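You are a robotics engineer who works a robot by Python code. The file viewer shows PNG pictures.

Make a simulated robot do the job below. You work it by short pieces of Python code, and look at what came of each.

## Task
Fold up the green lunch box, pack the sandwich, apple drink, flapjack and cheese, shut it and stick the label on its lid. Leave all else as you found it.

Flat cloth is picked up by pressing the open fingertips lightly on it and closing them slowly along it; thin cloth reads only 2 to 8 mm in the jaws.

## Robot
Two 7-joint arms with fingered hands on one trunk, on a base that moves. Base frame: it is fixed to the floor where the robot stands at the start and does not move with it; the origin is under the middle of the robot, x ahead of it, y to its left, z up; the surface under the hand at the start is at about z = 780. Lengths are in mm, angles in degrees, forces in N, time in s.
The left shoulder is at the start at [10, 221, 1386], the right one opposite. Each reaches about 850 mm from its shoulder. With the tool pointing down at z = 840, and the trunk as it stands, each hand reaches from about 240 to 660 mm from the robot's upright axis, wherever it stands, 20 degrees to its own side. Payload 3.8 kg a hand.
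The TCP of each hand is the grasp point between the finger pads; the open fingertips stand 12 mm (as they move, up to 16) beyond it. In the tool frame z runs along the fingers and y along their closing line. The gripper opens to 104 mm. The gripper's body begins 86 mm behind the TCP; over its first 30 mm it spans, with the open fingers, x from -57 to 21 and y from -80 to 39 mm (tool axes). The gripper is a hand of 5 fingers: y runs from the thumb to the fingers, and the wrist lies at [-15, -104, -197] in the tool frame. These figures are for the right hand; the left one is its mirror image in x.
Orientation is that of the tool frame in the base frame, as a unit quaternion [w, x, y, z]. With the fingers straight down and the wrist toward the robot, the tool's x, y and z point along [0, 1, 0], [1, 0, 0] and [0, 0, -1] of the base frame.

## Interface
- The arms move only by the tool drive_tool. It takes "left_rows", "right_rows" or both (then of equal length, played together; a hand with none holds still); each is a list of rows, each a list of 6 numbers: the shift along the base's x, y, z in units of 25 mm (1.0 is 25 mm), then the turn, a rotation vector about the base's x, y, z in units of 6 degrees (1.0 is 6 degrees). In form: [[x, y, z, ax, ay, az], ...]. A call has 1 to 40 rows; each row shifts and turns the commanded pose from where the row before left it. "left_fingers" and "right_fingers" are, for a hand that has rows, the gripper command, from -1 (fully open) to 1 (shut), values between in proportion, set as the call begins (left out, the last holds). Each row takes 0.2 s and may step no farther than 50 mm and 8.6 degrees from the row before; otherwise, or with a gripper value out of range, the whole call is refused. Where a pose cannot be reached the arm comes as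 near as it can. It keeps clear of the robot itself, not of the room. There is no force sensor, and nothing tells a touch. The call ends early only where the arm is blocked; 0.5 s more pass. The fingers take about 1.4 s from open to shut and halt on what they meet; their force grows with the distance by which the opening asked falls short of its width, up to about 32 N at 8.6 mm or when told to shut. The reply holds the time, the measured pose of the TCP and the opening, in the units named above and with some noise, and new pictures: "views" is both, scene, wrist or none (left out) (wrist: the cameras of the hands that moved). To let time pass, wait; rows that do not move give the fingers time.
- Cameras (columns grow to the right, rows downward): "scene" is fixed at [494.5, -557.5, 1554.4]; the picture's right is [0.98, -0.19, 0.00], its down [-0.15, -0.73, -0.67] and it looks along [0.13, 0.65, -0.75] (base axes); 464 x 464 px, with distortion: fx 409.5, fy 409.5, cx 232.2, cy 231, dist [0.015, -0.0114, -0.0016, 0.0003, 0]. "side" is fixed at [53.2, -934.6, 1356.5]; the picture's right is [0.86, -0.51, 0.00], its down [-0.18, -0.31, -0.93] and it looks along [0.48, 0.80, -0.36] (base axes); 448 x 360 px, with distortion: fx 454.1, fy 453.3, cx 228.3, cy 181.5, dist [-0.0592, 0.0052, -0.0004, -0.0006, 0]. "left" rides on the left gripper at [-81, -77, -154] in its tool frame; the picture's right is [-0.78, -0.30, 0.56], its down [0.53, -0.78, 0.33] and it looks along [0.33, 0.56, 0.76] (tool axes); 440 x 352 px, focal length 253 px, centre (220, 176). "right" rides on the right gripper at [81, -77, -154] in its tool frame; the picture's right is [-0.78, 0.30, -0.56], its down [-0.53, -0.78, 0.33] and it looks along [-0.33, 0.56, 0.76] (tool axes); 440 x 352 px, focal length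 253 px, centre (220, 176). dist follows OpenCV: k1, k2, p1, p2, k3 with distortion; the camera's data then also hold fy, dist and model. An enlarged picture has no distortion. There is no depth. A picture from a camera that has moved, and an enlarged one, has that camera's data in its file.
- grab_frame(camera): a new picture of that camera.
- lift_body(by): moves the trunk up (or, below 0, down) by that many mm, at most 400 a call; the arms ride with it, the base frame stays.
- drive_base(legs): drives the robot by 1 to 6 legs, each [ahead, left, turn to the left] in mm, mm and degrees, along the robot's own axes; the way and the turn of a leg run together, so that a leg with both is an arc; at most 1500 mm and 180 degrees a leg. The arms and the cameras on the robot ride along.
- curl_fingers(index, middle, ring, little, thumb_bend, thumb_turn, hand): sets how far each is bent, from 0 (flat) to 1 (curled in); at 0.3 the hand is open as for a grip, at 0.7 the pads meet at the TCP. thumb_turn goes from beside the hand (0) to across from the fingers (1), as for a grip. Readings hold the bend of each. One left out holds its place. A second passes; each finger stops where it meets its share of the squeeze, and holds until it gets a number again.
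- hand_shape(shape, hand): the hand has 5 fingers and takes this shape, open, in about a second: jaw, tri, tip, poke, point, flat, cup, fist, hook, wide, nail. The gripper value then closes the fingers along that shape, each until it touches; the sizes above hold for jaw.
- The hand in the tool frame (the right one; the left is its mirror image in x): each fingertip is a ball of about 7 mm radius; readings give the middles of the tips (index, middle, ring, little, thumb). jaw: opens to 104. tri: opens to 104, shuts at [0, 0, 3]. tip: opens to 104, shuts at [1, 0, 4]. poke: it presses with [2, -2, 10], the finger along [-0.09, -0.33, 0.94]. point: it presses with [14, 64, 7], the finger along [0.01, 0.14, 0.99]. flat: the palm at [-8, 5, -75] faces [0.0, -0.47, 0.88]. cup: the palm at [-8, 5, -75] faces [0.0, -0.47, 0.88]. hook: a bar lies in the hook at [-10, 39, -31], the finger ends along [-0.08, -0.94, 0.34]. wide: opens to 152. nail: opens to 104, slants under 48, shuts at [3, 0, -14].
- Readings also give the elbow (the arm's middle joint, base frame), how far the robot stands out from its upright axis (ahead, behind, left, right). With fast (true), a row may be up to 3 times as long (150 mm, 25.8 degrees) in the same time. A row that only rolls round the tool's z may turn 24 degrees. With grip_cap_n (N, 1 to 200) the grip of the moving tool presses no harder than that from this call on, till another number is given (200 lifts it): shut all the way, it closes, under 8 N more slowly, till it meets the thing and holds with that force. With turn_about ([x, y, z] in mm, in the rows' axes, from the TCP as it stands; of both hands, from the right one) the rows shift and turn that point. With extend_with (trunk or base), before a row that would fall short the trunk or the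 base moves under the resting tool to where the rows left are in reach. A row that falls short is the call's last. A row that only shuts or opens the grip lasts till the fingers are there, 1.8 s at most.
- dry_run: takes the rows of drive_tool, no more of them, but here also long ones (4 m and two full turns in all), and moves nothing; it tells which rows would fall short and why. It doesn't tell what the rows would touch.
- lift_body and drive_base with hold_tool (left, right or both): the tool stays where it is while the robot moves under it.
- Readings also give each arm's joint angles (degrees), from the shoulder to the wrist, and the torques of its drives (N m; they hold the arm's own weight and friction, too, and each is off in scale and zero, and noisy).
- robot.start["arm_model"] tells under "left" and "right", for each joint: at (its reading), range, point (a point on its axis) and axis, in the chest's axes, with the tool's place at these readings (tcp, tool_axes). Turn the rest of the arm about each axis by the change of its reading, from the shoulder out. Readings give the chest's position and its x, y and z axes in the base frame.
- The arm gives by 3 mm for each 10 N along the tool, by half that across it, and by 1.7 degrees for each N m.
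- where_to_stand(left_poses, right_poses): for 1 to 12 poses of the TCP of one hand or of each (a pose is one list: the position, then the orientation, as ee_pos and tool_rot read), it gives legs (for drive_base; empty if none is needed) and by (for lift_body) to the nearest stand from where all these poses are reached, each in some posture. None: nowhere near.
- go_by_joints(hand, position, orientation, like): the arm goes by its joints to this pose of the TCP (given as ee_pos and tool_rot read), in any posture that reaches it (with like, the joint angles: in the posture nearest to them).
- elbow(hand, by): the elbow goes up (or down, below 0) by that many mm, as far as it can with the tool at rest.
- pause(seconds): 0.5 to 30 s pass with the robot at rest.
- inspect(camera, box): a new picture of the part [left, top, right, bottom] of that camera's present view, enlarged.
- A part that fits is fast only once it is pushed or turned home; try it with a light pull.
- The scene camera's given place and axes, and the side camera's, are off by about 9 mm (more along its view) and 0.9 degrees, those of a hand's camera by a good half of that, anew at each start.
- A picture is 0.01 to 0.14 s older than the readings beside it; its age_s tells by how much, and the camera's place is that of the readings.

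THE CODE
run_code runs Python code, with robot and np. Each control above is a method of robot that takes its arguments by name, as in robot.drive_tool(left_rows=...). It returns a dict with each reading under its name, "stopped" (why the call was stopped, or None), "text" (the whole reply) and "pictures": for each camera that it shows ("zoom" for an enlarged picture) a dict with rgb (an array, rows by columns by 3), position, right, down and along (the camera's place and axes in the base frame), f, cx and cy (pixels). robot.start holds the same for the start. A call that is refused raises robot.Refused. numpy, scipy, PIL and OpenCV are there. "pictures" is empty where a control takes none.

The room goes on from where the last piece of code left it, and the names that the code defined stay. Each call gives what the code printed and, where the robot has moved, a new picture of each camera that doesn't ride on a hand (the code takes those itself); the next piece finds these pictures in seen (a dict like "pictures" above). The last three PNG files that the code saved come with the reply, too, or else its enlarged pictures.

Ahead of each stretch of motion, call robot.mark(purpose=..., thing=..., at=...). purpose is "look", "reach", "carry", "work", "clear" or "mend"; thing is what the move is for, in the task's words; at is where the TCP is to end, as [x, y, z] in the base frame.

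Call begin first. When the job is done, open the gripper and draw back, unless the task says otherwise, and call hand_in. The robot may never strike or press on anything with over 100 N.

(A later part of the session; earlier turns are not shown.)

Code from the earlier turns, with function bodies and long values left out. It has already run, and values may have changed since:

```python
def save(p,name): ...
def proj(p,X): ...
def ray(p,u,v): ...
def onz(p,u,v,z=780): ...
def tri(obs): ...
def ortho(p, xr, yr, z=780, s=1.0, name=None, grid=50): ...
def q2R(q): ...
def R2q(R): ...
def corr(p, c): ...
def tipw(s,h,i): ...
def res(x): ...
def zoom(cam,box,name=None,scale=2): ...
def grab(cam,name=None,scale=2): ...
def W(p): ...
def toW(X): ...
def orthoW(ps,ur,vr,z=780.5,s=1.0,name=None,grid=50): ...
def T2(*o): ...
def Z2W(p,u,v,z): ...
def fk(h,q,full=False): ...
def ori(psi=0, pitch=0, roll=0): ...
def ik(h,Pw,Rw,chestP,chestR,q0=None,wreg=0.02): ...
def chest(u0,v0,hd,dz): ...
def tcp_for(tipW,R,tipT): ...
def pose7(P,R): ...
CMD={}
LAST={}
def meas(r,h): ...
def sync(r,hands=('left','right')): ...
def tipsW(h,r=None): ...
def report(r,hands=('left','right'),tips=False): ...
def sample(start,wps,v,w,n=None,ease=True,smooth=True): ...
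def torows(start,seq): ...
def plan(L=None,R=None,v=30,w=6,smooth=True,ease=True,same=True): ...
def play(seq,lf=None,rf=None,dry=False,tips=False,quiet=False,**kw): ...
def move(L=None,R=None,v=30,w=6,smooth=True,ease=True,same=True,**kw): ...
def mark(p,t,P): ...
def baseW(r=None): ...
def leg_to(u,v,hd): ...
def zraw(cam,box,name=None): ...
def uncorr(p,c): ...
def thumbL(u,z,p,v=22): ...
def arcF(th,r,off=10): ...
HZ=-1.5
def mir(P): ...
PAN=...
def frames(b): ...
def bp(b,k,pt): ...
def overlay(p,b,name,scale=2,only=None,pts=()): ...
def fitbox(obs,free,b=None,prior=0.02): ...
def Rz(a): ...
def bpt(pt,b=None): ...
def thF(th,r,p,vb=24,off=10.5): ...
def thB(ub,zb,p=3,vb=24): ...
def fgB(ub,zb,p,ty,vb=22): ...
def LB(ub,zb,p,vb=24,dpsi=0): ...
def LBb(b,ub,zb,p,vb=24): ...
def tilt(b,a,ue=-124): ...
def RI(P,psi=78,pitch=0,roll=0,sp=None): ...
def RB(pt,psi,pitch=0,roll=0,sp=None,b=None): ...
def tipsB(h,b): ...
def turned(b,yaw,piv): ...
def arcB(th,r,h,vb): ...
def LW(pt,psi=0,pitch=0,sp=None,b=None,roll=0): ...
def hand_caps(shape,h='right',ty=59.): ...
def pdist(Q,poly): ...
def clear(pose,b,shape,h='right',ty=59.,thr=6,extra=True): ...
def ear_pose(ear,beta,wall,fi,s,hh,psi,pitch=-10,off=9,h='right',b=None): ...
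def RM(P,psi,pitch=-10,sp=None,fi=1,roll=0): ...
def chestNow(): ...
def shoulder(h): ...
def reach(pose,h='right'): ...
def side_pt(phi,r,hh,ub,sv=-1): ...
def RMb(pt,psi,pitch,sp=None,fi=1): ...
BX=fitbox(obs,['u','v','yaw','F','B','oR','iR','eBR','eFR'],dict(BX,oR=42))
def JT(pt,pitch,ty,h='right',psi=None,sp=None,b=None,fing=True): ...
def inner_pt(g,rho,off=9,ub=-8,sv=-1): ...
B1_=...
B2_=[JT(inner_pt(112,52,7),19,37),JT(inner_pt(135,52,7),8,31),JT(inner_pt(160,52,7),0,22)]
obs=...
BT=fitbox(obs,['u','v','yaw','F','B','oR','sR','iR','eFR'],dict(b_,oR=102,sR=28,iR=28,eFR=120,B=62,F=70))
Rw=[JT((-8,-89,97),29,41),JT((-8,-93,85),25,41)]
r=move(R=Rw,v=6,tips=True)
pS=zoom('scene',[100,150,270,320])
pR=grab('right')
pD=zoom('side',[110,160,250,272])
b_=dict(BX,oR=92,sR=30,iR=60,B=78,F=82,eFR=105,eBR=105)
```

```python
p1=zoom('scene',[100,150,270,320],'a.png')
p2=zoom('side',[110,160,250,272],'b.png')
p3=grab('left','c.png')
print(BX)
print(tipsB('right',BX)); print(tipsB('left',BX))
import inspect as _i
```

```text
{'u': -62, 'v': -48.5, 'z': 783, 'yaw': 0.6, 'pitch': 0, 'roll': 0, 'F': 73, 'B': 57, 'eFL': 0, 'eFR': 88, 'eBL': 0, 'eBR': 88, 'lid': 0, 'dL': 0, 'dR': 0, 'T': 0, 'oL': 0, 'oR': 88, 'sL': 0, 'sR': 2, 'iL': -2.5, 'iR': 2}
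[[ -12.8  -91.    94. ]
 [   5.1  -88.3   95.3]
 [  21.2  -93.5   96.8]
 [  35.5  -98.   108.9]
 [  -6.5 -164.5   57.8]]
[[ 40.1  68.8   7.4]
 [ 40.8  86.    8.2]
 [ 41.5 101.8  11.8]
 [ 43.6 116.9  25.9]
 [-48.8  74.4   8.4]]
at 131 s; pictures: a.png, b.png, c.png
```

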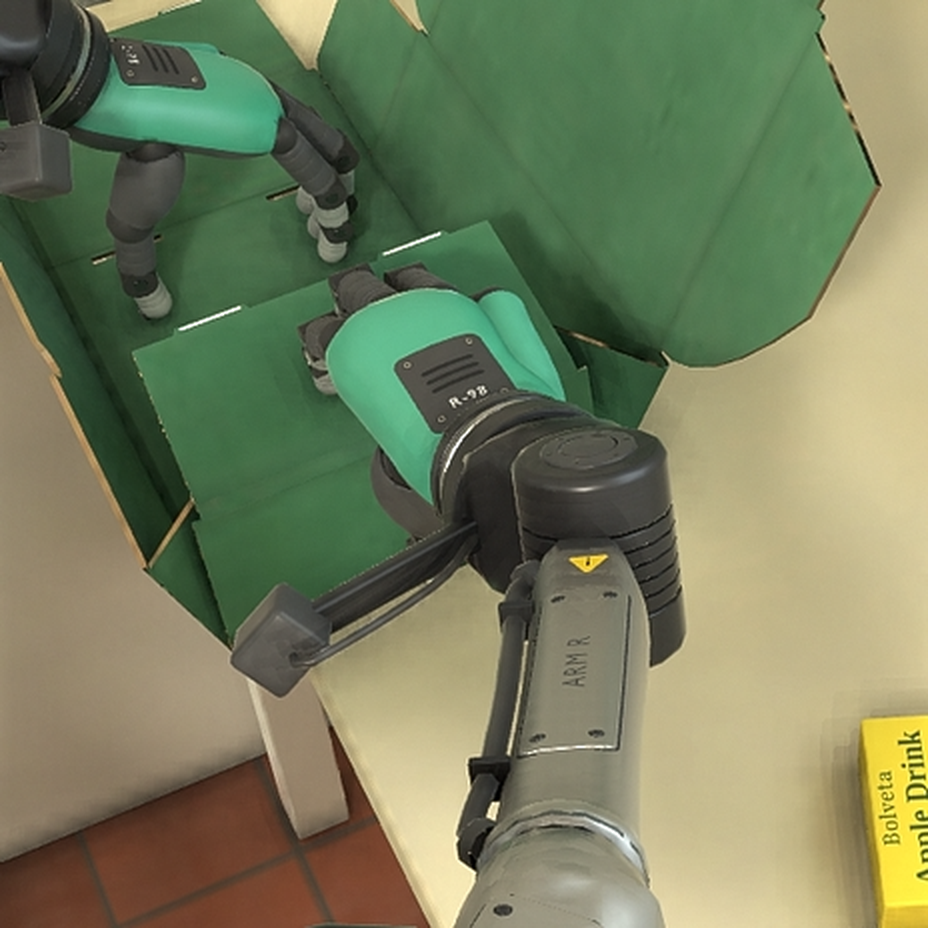

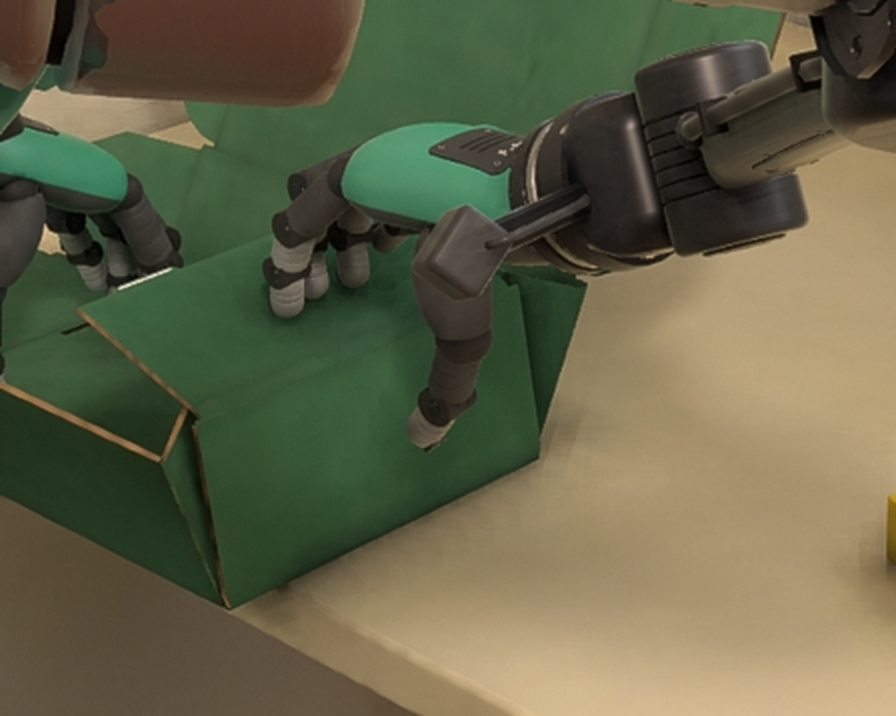

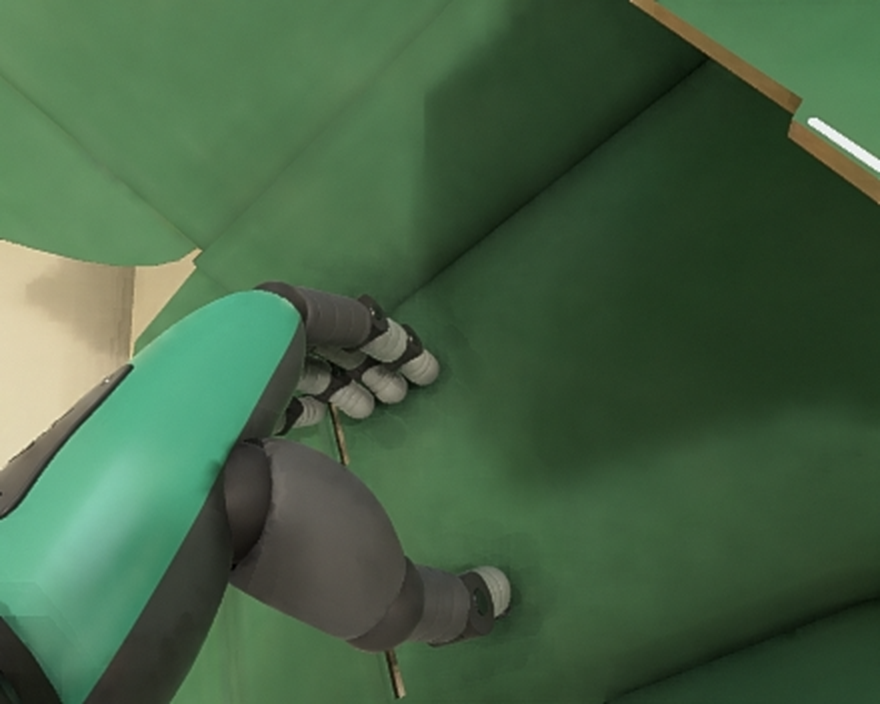

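```python
for k,v in PAN.items(): print(k,v[0],v[1],v[2],np.round(np.array(v[3]),1).tolist())
print(HZ)
print({h:(np.round(CMD[h][0],1)) for h in CMD})
```

```text
floor None None None [[-87.5, -134.0], [-87.5, 134.0], [87.5, 134.0], [87.5, -134.0]]
F floor (-87.5, 0) (0, 1, 0) [[-87.5, -131.0], [-165.0, -131.0], [-165.0, -12.0], [-155.0, 0.0], [-165.0, 12.0], [-165.0, 131.0], [-87.5, 131.0]]
B floor (87.5, 0) (0, -1, 0) [[87.5, -131.0], [166.0, -131.0], [166.0, 131.0], [87.5, 131.0]]
eFL F (0, 131) (1, 0, 0) [[-90, 131], [-90, 207], [-94, 212], [-147, 212], [-158, 187], [-163, 131]]
eFR F (0, -131) (-1, 0, 0) [[-90, -131], [-90, -207], [-94, -212], [-147, -212], [-158, -187], [-163, -131]]
eBL B (0, 131) (1, 0, 0) [[90, 131], [90, 207], [94, 212], [147, 212], [158, 187], [163, 131]]
eBR B (0, -131) (-1, 0, 0) [[90, -131], [90, -207], [94, -212], [147, -212], [158, -187], [163, -131]]
lid B (166, 0) (0, -1, 0) [[166, -122], [335, -122], [335, 122], [166, 122]]
dL lid (0, 122) (1, 0, 0) [[167, 122], [172, 140], [185, 156], [210, 176], [240, 191], [304, 191], [328, 122]]
dR lid (0, -122) (-1, 0, 0) [[167, -122], [172, -140], [185, -156], [210, -176], [240, -191], [304, -191], [328, -122]]
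T lid (335, 0) (0, -1, 0) [[335, -118], [388, -118], [402, -112], [408, -98], [408, 98], [402, 112], [388, 118], [335, 118]]
oL floor (0, 134) (1, 0, 0) [[-87, 134], [-87, 211], [87, 211], [87, 134]]
oR floor (0, -134) (-1, 0, 0) [[-87, -134], [-87, -211], [87, -211], [87, -134]]
sL oL (0, 211) (1, 0, 0) [[-82, 211], [-82, 218], [82, 218], [82, 211]]
sR oR (0, -211) (-1, 0, 0) [[-82, -211], [-82, -218], [82, -218], [82, -211]]
iL sL (0, 218) (1, 0, 0) [[-82, 218], [-81, 294], [-62, 294], [-60, 297], [-31, 297], [-29, 294], [29, 294], [31, 297], [60, 297], [62, 294], [81, 294], [82, 218]]
iR sR (0, -218) (-1, 0, 0) [[-82, -218], [-81, -294], [-62, -294], [-60, -297], [-31, -297], [-29, -294], [29, -294], [31, -297], [60, -297], [62, -294], [81, -294], [82, -218]]
-1.5
{'left': array([-68.2,  26.7, 787.5]), 'right': array([ -68.6, -180.4,  853.8])}
at 131 s; pictures: none, as the robot has not moved
```

```python
b=dict(BX,F=71,B=63,eFR=115,eBR=115,oR=100,sR=30,iR=35)
obs=[(p1,'iR',(-81,-294,-3),134,352),(p1,'iR',(81,-294,-3),488,222),(p1,'oR',(-87,-211,-3),192,522),(p1,'oR',(-87,-134,-3),232,645),(p1,'F',(-165,-131,-3),147,570),(p1,'B',(166,-131,-1),668,365),
(p2,'iR',(-81,-294,-3),80,312),(p2,'iR',(-82,-218,-3),198,415),(p2,'oR',(-87,-211,-3),196,424),(p2,'oR',(-87,-134,-3),230,606),(p2,'oR',(87,-134,-3),540,458),(p2,'oR',(87,-211,-3),520,287),(p2,'F',(-165,-131,-3),162,461),(p2,'B',(163,-131,-3),586,287)]
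b=fitbox(obs,['u','v','yaw','F','B','oR','sR','iR'],b)
overlay(p1,b,'a.png'); overlay(p2,b,'b.png')
p4=grab('scene','c.png')
```

```text
{'u': -60.7, 'v': -46.9, 'yaw': 0.3, 'F': 73.1, 'B': 64.1, 'oR': 98.5, 'sR': 90.4, 'iR': -25.8} res [ 0.3  0.1  1.4  0.1  2.   1.   3.1  4.7 -0.7 -2.5 -0.3 -1.5 -0.9 -0.2 -1.7 -0.2  0.1  0.4 -1.   0.5  0.4 -0.9 -0.9  1.  -1.8 -1.   0.2  0.7]
at 131 s; pictures: a.png, b.png, c.png
```

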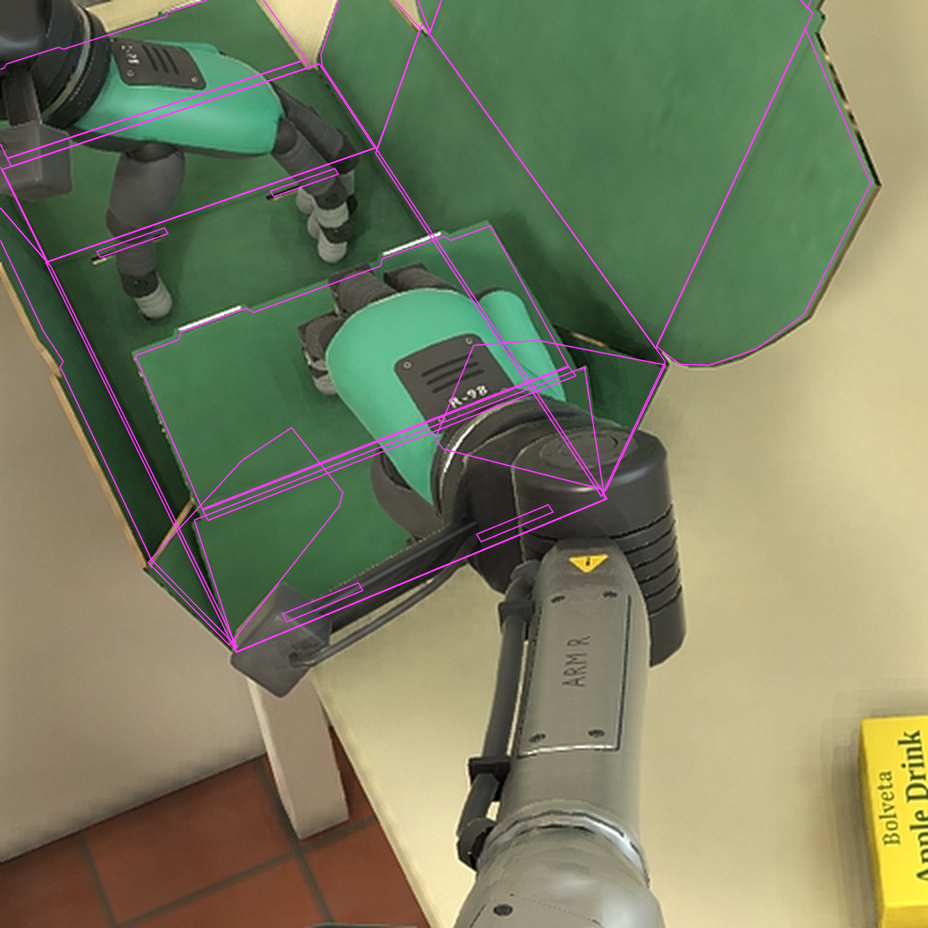

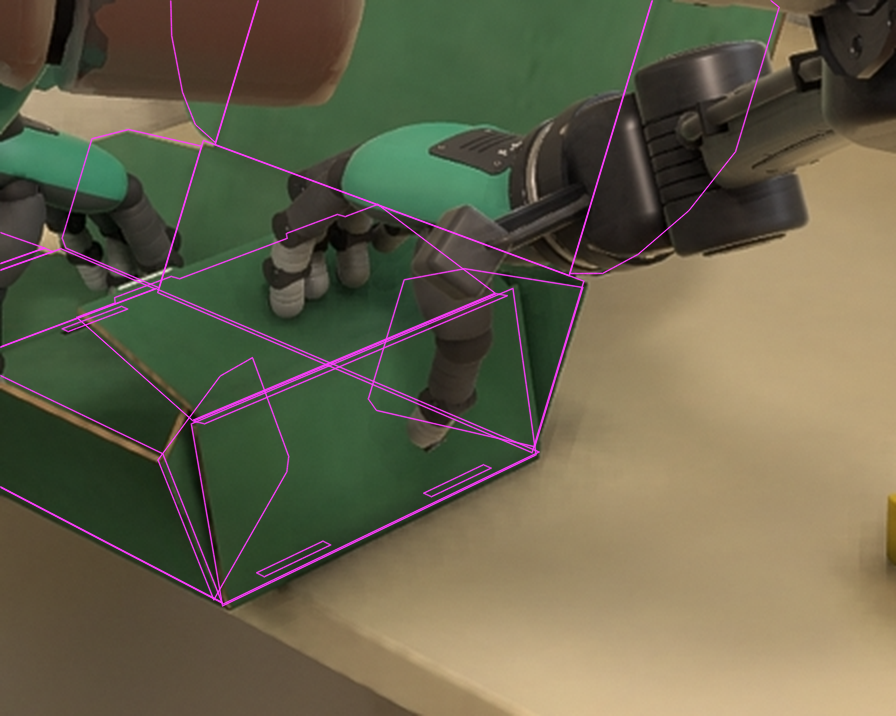

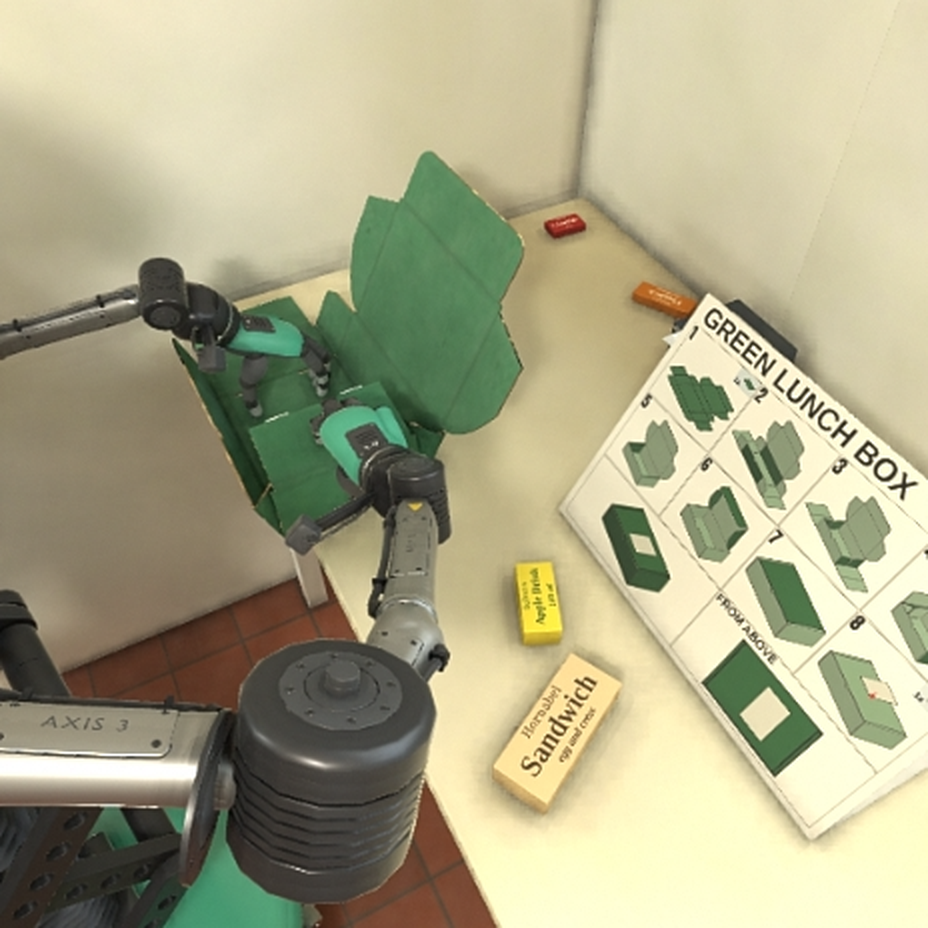

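```python
BX.update(u=-60.7,v=-46.9,yaw=0.3,F=73,B=64,oR=98.5,sR=45,iR=20,eFR=115,eBR=115)
report(LAST,tips=True)
def JL(pt,pitch,ty=59,psi=0,sp=None,b=None,fing=True): return JT(pt,pitch,ty,'left',psi,sp,b,fing)
LH=[LW((-3,78,45),0,0),JL((95,125,150),8),JL((175,156,245),12),JL((208,156,232),12),JL((208,156,190),12,sp=20)]
LP=[JL((165,156,192),8,sp=14),JL((120,156,200),4,sp=14),JL((80,156,200),0,sp=14)]
sq=plan(L=LH,v=35)
for i,s in enumerate(sq['left']): print(i,np.round(s[0]),round(reach(s,'left')),clear(s,BX,'jaw','left'))
for s,B_,l_ in zip(LP,(72,84,90),(3,6,8)):
    print(np.round(s[0]),round(reach(s,'left')),clear(s,dict(BX,B=B_,lid=l_),'jaw','left'))
r=play(plan(L=LH+LP,v=35),dry=True)
RE=JT((-12,-106.5,93),25,41)
print(RE[0]-CMD['right'][0], clear(RE,dict(BX,B=90,lid=12,oR=90),'jaw','right',41,thr=15))
```

```text
left: P [-66.5  27.  794.5] dev [1.7 0.3 7. ] rot [-0.1 -0.5 -0. ] w 72.1 elbow [-493.  108.  965.] q [ 18.  28. -24.  98.  22. -62.  15.]
   tips [[-22.6, 20.7, 790.4], [-22.1, 37.9, 791.2], [-21.6, 53.7, 794.8], [-19.7, 68.8, 808.9], [-111.6, 25.4, 791.4]] bend [0.42, 0.41, 0.41, 0.41, 0.43, 0.99]
right: P [ -67.2 -177.9  862.4] dev [1.4 2.5 8.6] rot [ 1.2 -0.6  0. ] w 70.9 elbow [-206. -601. 1149.] q [  81.   44. -109.   90.  -15.   25.   81.]
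   tips [[-73.9, -139.6, 877.0], [-56.0, -136.7, 878.3], [-39.8, -141.8, 879.8], [-25.5, -146.1, 891.9], [-66.8, -213.1, 840.8]] bend [0.44, 0.41, 0.45, 0.45, 0.43, 0.99]
0 [-67.  28. 803.] 398 
1 [-64.  32. 831.] 391 
2 [-56.  43. 861.] 383 
3 [-45.  58. 890.] 383 
4 [-31.  74. 918.] 387 
5 [-15.  85. 947.] 396 
6 [  4.  96. 979.] 412 
7 [  27.  105. 1006.] 433 
8 [  53.  110. 1019.] 455 
9 [  87.  110. 1008.] 486 
10 [ 88. 110. 992.] 487 
11 [ 88. 110. 975.] 488 
12 [ 88. 110. 964.] 489 
[ 44. 110. 970.] 461 i/dL:4.0
[ -1. 109. 982.] 433 
[-41. 109. 986.] 411 i/dL:0.7 m/dL:0.7 r/dL:1.2
23 rows; every row is in reach
[ -3.3 -11.9   8. ] i/iR:-7.1 m/iR:-7.1 r/iR:-3.1 l/iR:12.9
at 131 s; pictures: scene, side
```

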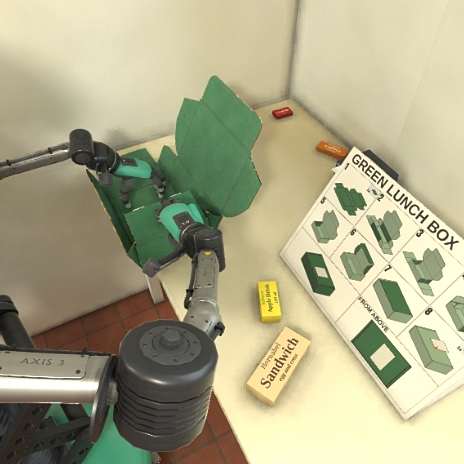

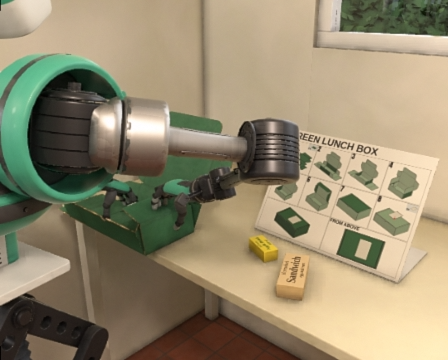

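```python
mark('work','right side wall of the lunch box',RE[0])
move(R=[RE],v=5,tips=True)
p1=zoom('scene',[100,150,270,320],'a.png')
p2=zoom('side',[110,160,250,272],'b.png')
p3=grab('right','c.png')
```

```text
right: P [ -71.9 -191.2  863.4] dev [0.1 1.1 1.6] rot [ 0.4 -0.1 -0.3] w 64.2 elbow [-215. -611. 1159.] q [  83.   46. -110.   93.  -16.   24.   82.]
   tips [[-77.9, -151.9, 877.6], [-61.0, -161.2, 873.7], [-43.9, -155.1, 880.1], [-29.5, -159.5, 892.1], [-72.0, -226.7, 842.3]] bend [0.44, 0.51, 0.45, 0.45, 0.44, 0.99]
at 133 s; pictures: scene, side, a.png, b.png, c.png
```

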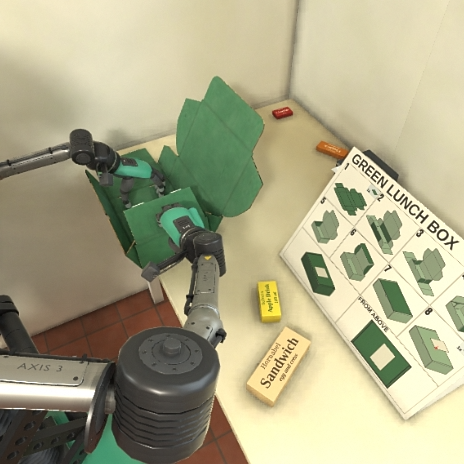

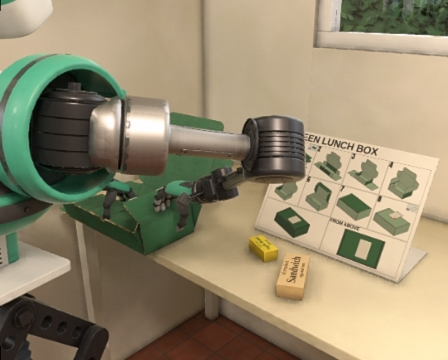

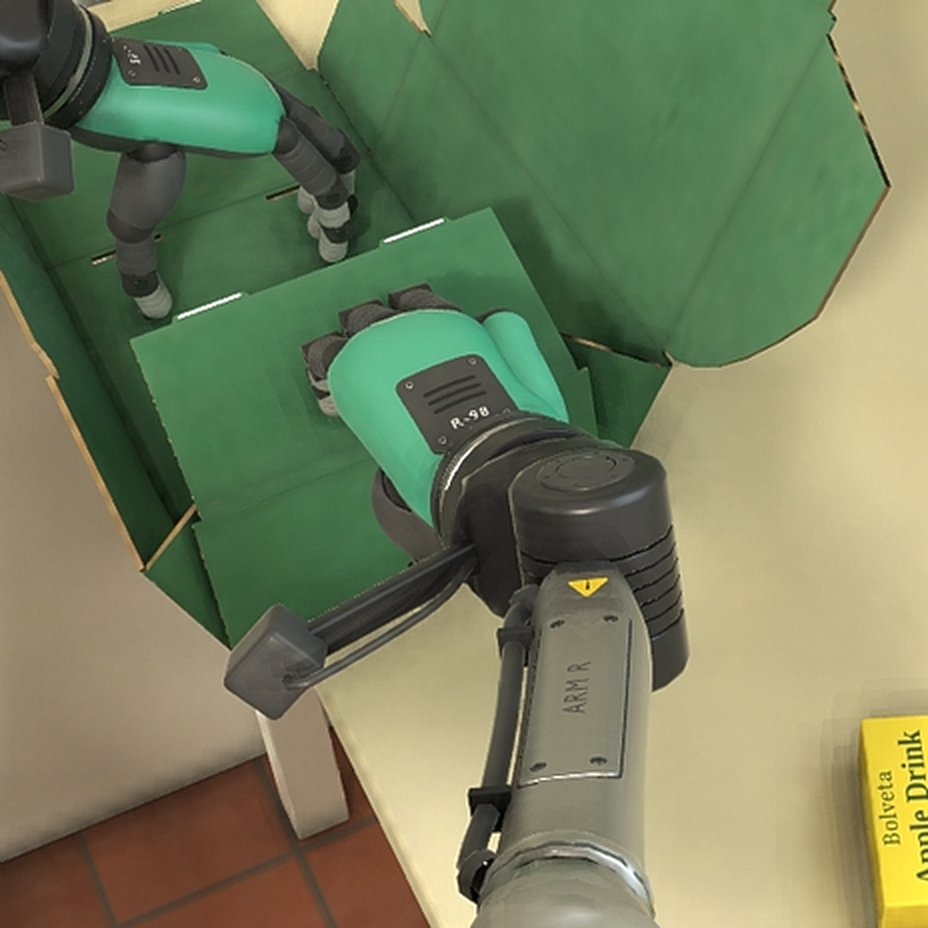

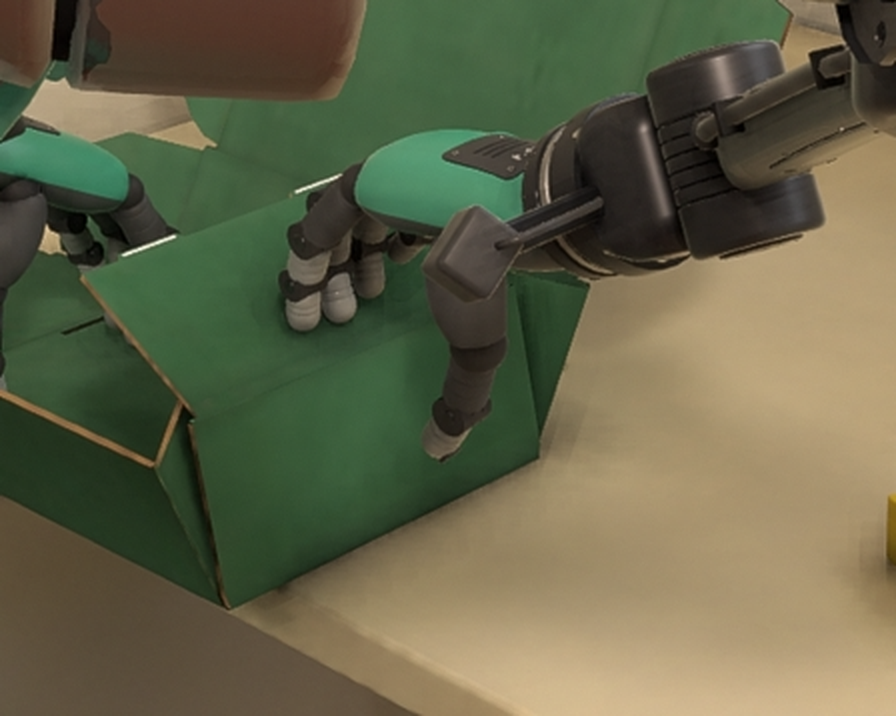

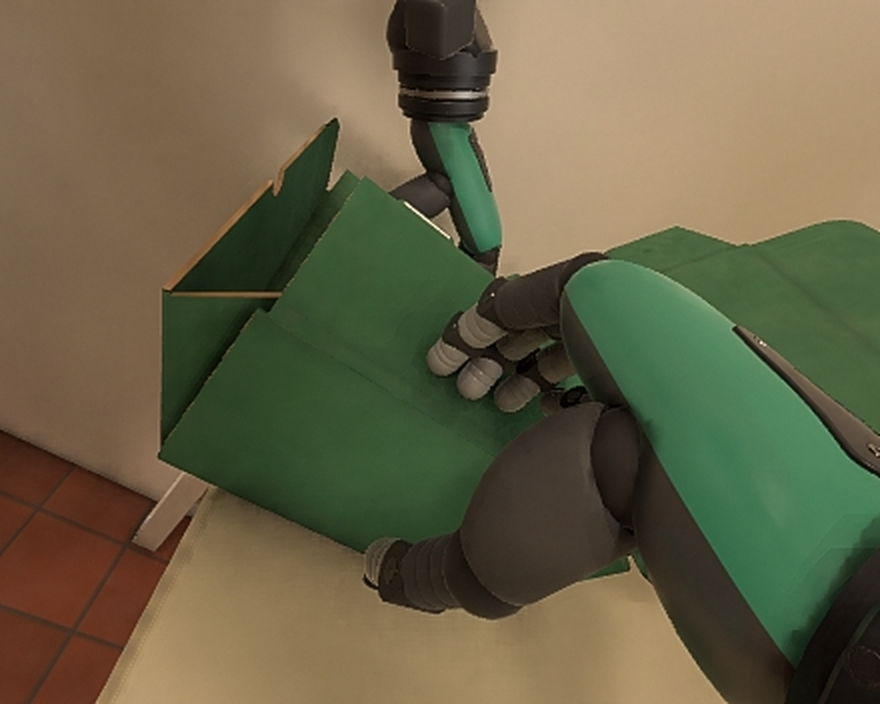

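```python
BX.update(F=70,B=63,oR=99,sR=40,iR=2)
RE=JT((-10,-116,112),25,41)
LF=[LW((-6,75,50),0,-3),LW((-30,72,92),0,-10),LW((-80,70,88),0,-15),JL((-24,70,40),-15),JL((-24,70,9),-15,sp=16),JL((-24,70,1),-15,sp=6)]
sq=plan(L=LF,R=[RE],v=32,same=False)
sq['right']=plan(R=[RE],v=6)['right']; sq['right']+= [sq['right'][-1]]*(len(sq['left'])-len(sq['right']))
for i,s in enumerate(sq['left']): print(i,np.round(s[0]),round(reach(s,'left')),clear(s,BX,'jaw','left',ty=min(59,43+5*i)))
r=play(sq,dry=True)
```

```text
0 [-68.  27. 801.] 400 
1 [-67.  28. 825.] 396 
2 [-74.  27. 856.] 393 
3 [-92.  25. 874.] 386 
4 [-127.   23.  873.] 364 
5 [-141.   23.  864.] 361 
6 [-141.   23.  835.] 369 
7 [-141.   23.  819.] 374 
8 [-141.   23.  809.] 377 i/floor:0.1 i/table:3.1 m/floor:0.1 m/table:3.1 r/floor:4.0
9 [-141.   23.  804.] 379 i/floor:-5.1 i/table:-2.1 m/floor:-5.1 m/table:-2.1 r/floor:-1.2 r/table:1.8
10 [-141.   23.  803.] 380 i/floor:-6.5 i/table:-3.5 m/floor:-6.5 m/table:-3.5 r/floor:-2.7 r/table:0.3
11 rows; every row is in reach
at 133 s; pictures: scene, side
```

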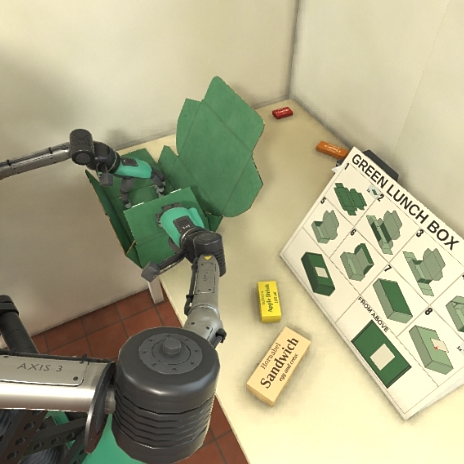

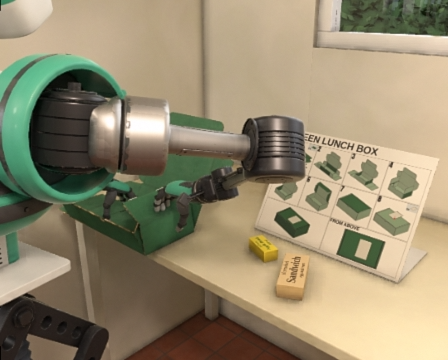

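```python
sq=plan(L=LF,v=26); rs=plan(R=[RE],v=6)['right']; sq['right']=rs+[rs[-1]]*(len(sq['left'])-len(rs))
mark('reach','front wall of the lunch box',LF[-1][0])
play(sq,lf=-1,tips=True)
p1=zoom('scene',[80,140,270,330],'a.png')
p2=zoom('side',[70,150,250,294],'b.png')
p3=grab('right','c.png')
```

```text
left: P [-141.6   23.3  809.1] dev [-0.6  0.6  6.5] rot [ 0. -1. -0.] w 98.7 elbow [-507.  120.  973.] q [ 16.  32. -23. 108.  28. -82.  18.]
   tips [[-87.1, 18.2, 792.5], [-87.2, 34.5, 791.4], [-83.4, 50.5, 794.4], [-81.6, 68.0, 813.1], [-202.4, 23.2, 823.4]] bend [0.31, 0.32, 0.3, 0.31, 0.09, 0.97]
right: P [ -69.6 -202.7  881.3] dev [ 0.2 -0.9  0.5] rot [-0.1 -0.  -0.2] w 68.5 elbow [-216. -620. 1173.] q [  86.   48. -112.   95.  -17.   25.   85.]
   tips [[-75.5, -164.0, 894.5], [-59.1, -165.3, 894.9], [-41.7, -166.4, 897.6], [-27.3, -170.6, 909.6], [-69.8, -238.4, 860.6]] bend [0.44, 0.45, 0.45, 0.45, 0.44, 0.99]
at 136 s; pictures: scene, side, a.png, b.png, c.png
```

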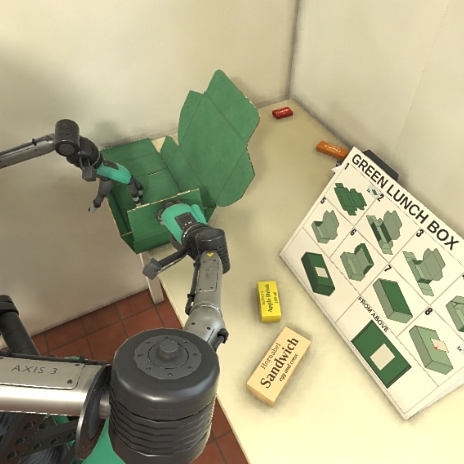

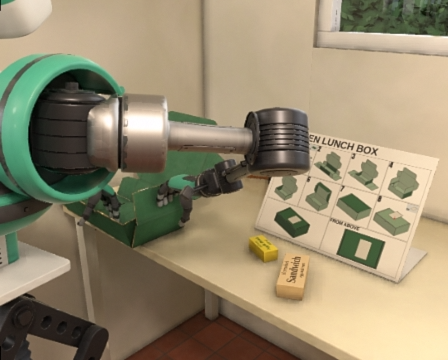

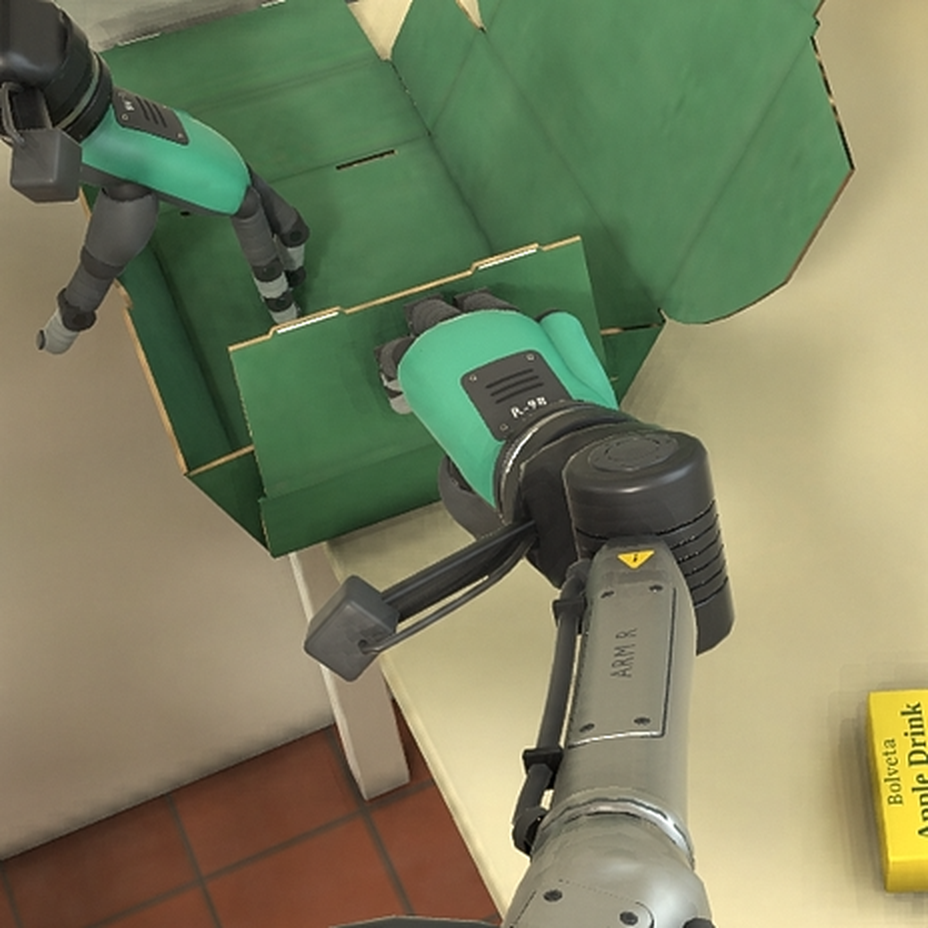

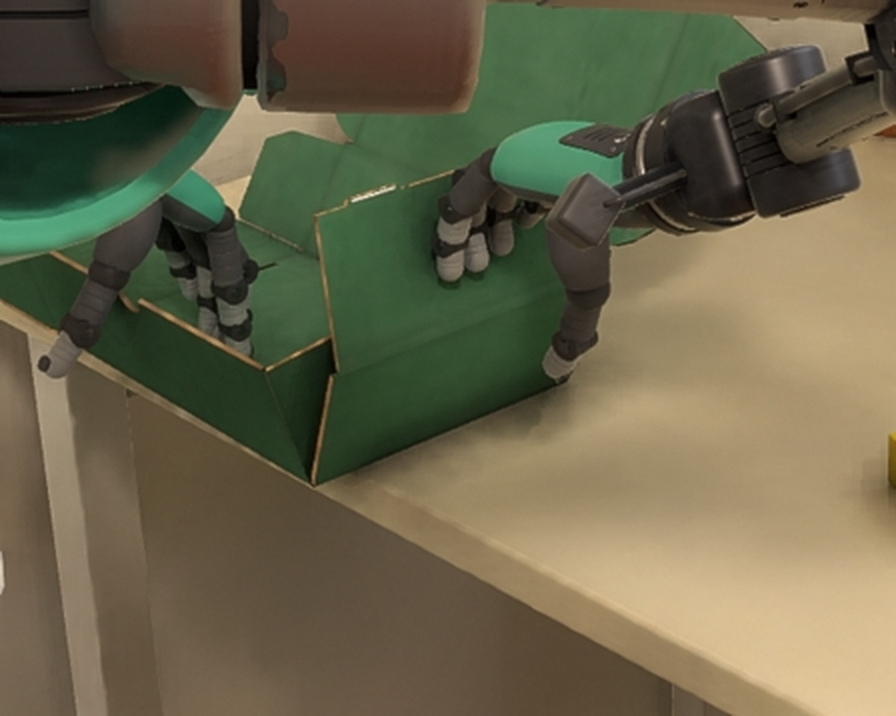

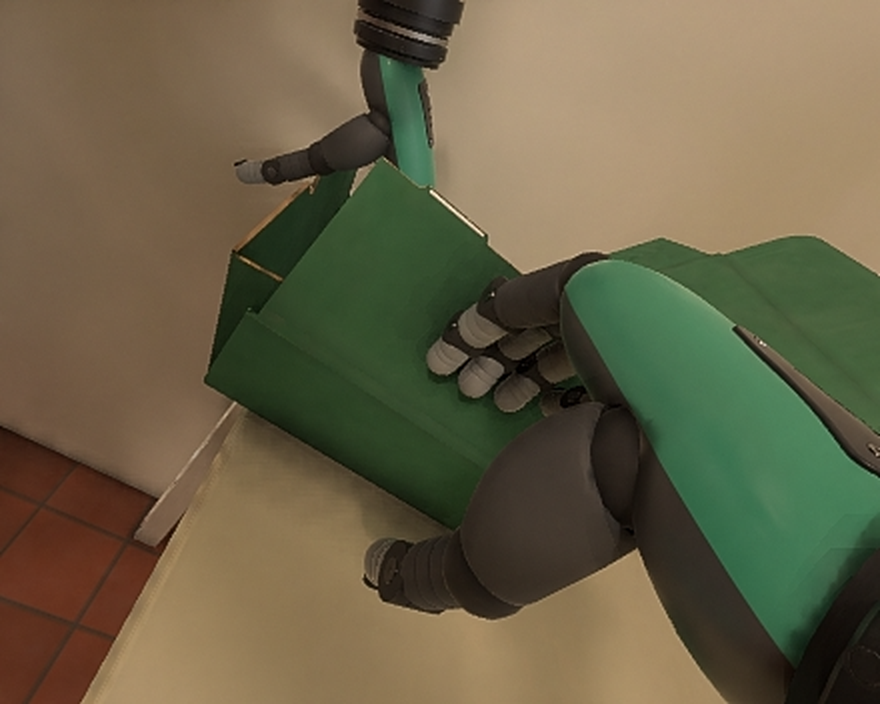

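```python
b=dict(BX,F=72,B=65,eFR=90,eBR=90,oR=88,sR=20,iR=10,v=-35)
obs=[(p1,'iR',(-81,-294,-3),230,349),(p1,'iR',(81,-294,-3),581,239),(p1,'oR',(-87,-211,-3),259,500),(p1,'oR',(-87,-134,-3),273,557),(p1,'F',(-165,-131,-3),186,474),(p1,'B',(166,-131,-1),664,322),
(p1,'floor',(28,127,0),337,168),(p1,'floor',(63,127,0),395,152),
(p2,'iR',(-81,-294,-3),318,216),(p2,'oR',(-87,-211,-3),333,377),(p2,'oR',(-87,-134,-3),316,485),(p2,'F',(-165,-131,-3),266,371),(p2,'eBL',(147,212,0),268,136),
(p3,'iR',(-81,-294,-3),384,161),(p3,'oR',(-87,-211,-3),247,310),(p3,'oR',(-87,-134,-3),205,381),(p3,'F',(-165,-131,-3),233,250)]
b=fitbox(obs,['u','v','yaw','F','B','oR','sR','iR'],b)
overlay(p1,b,'a.png'); overlay(p2,b,'b.png'); overlay(p3,b,'c.png')
print(tipsB('left',b),tipsB('right',b))
```

```text
{'u': -52.4, 'v': -0.1, 'yaw': -3.0, 'F': 74.0, 'B': 60.8, 'oR': 71.4, 'sR': -2.9, 'iR': 33.8} res [ 0.   1.   0.5  0.1  1.1 -0.2  1.2  1.3  3.5 -1.8  0.9 -0.8  1.  -0.6  0.7 -1.2 -1.2  0.6 -0.1 -0.  -0.4  1.3 -2.6 -0.2 -1.3  0.3 -1.1 -2.7  0.9  0.6 -1.3
  1.4 -1.7 -1. ]
[[ -35.6   16.4    9.5]
 [ -36.6   32.7    8.4]
 [ -33.6   48.9   11.4]
 [ -32.7   66.5   30.1]
 [-151.    15.5   40.4]] [[ -14.5 -164.8  111.5]
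 [   1.9 -165.3  111.9]
 [  19.4 -165.5  114.6]
 [  34.  -169.   126.6]
 [  -4.9 -238.8   77.6]]
at 136 s; pictures: a.png, b.png, c.png
```

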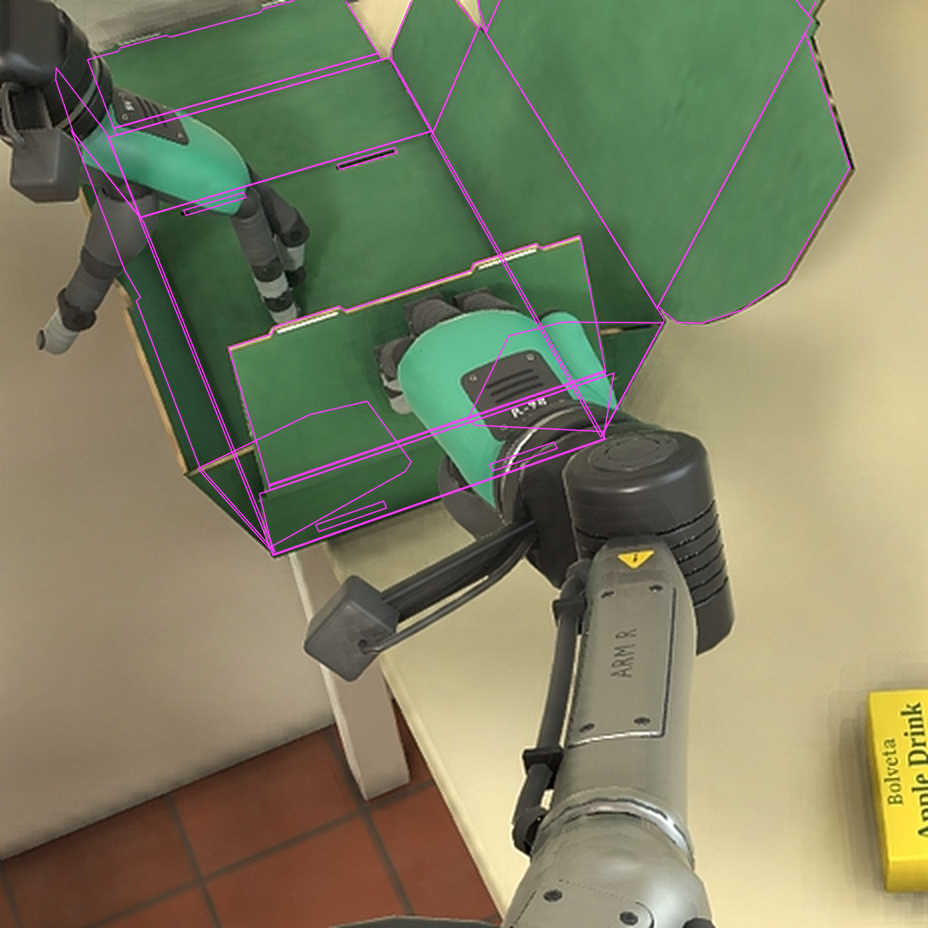

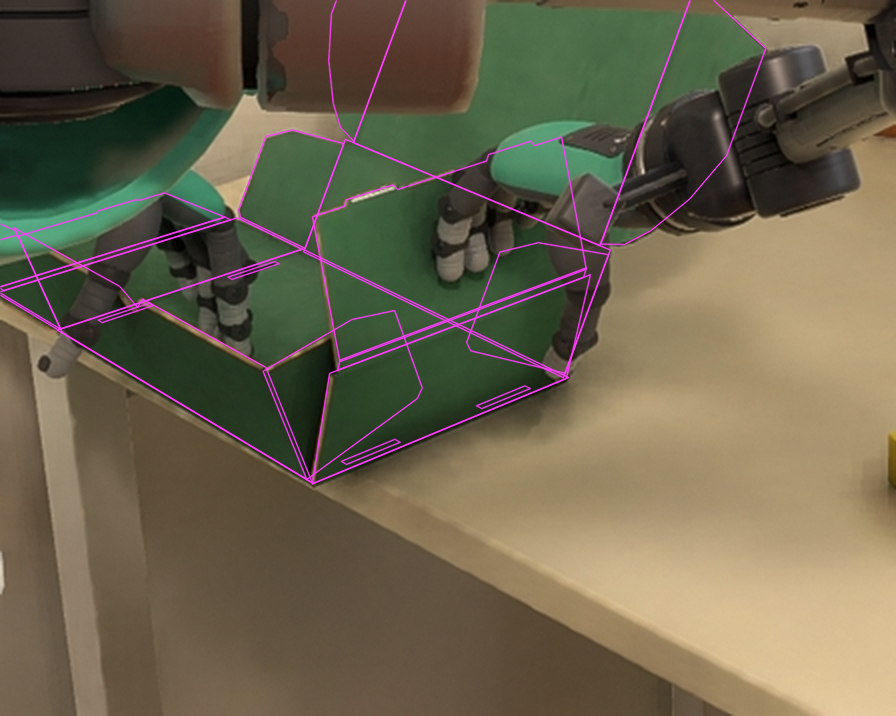

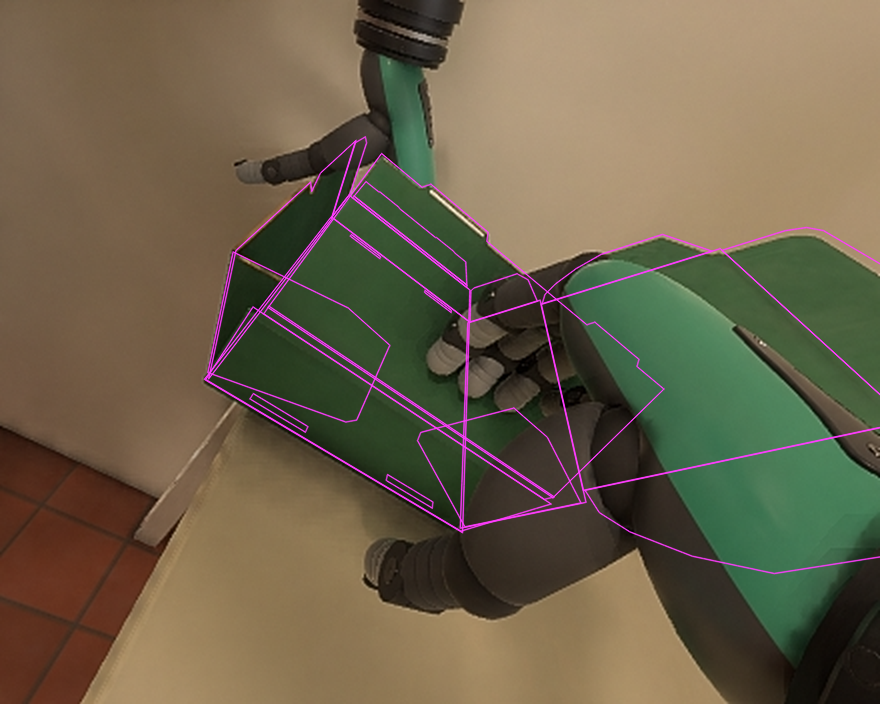

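```python
BX.update(b); BX.update(F=72)
RE=JT((-10,-121,113),25,41)
play(plan(R=[RE],v=12),dry=True)
mark('work','right side wall of the lunch box',RE[0])
move(R=[RE],v=12,tips=True)
mark('work','front wall of the lunch box',CMD['left'][0])
r=robot.curl_fingers(thumb_bend=0.72,hand='left'); report(r,tips=True)
p1=zoom('scene',[80,140,270,330],'a.png')
p2=zoom('side',[70,150,250,294],'b.png')
p3=grab('right','c.png')
```

```text
6 rows; every row is in reach
right: P [ -69.9 -159.2  882.7] dev [0.9 0.1 0.9] rot [-0.3 -0.3 -0.1] w 68.6 elbow [-201. -592. 1169.] q [  87.   42. -113.   94.  -16.   17.   88.]
   tips [[-73.6, -120.1, 895.8], [-57.0, -121.7, 895.4], [-40.0, -124.5, 899.0], [-25.9, -129.5, 911.1], [-71.9, -194.8, 862.0]] bend [0.44, 0.45, 0.45, 0.45, 0.44, 0.99]
left: P [-140.9   23.   807.5] dev [0.1 0.3 4.9] rot [ 0.2 -1.6 -0.1] w 30.1 elbow [-509.  120.  973.] q [ 16.  32. -23. 108.  28. -81.  18.]
   tips [[-86.2, 17.8, 791.5], [-68.0, 34.5, 791.5], [-82.5, 50.2, 793.5], [-81.8, 66.4, 812.6], [-127.0, 16.4, 809.5]] bend [0.31, 0.21, 0.3, 0.31, 0.87, 0.99]
right: P [ -69.6 -158.8  882.4] dev [1.2 0.4 0.6] rot [-0.3 -0.1 -0.1] w 67.6 elbow [-201. -592. 1169.] q [  87.   42. -113.   94.  -16.   17.   89.]
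   tips [[-74.0, -119.1, 895.3], [-56.7, -121.3, 895.0], [-39.7, -124.1, 898.6], [-25.6, -129.1, 910.7], [-71.7, -194.5, 861.8]] bend [0.44, 0.45, 0.45, 0.45, 0.44, 0.99]
at 140 s; pictures: scene, side, a.png, b.png, c.png
```

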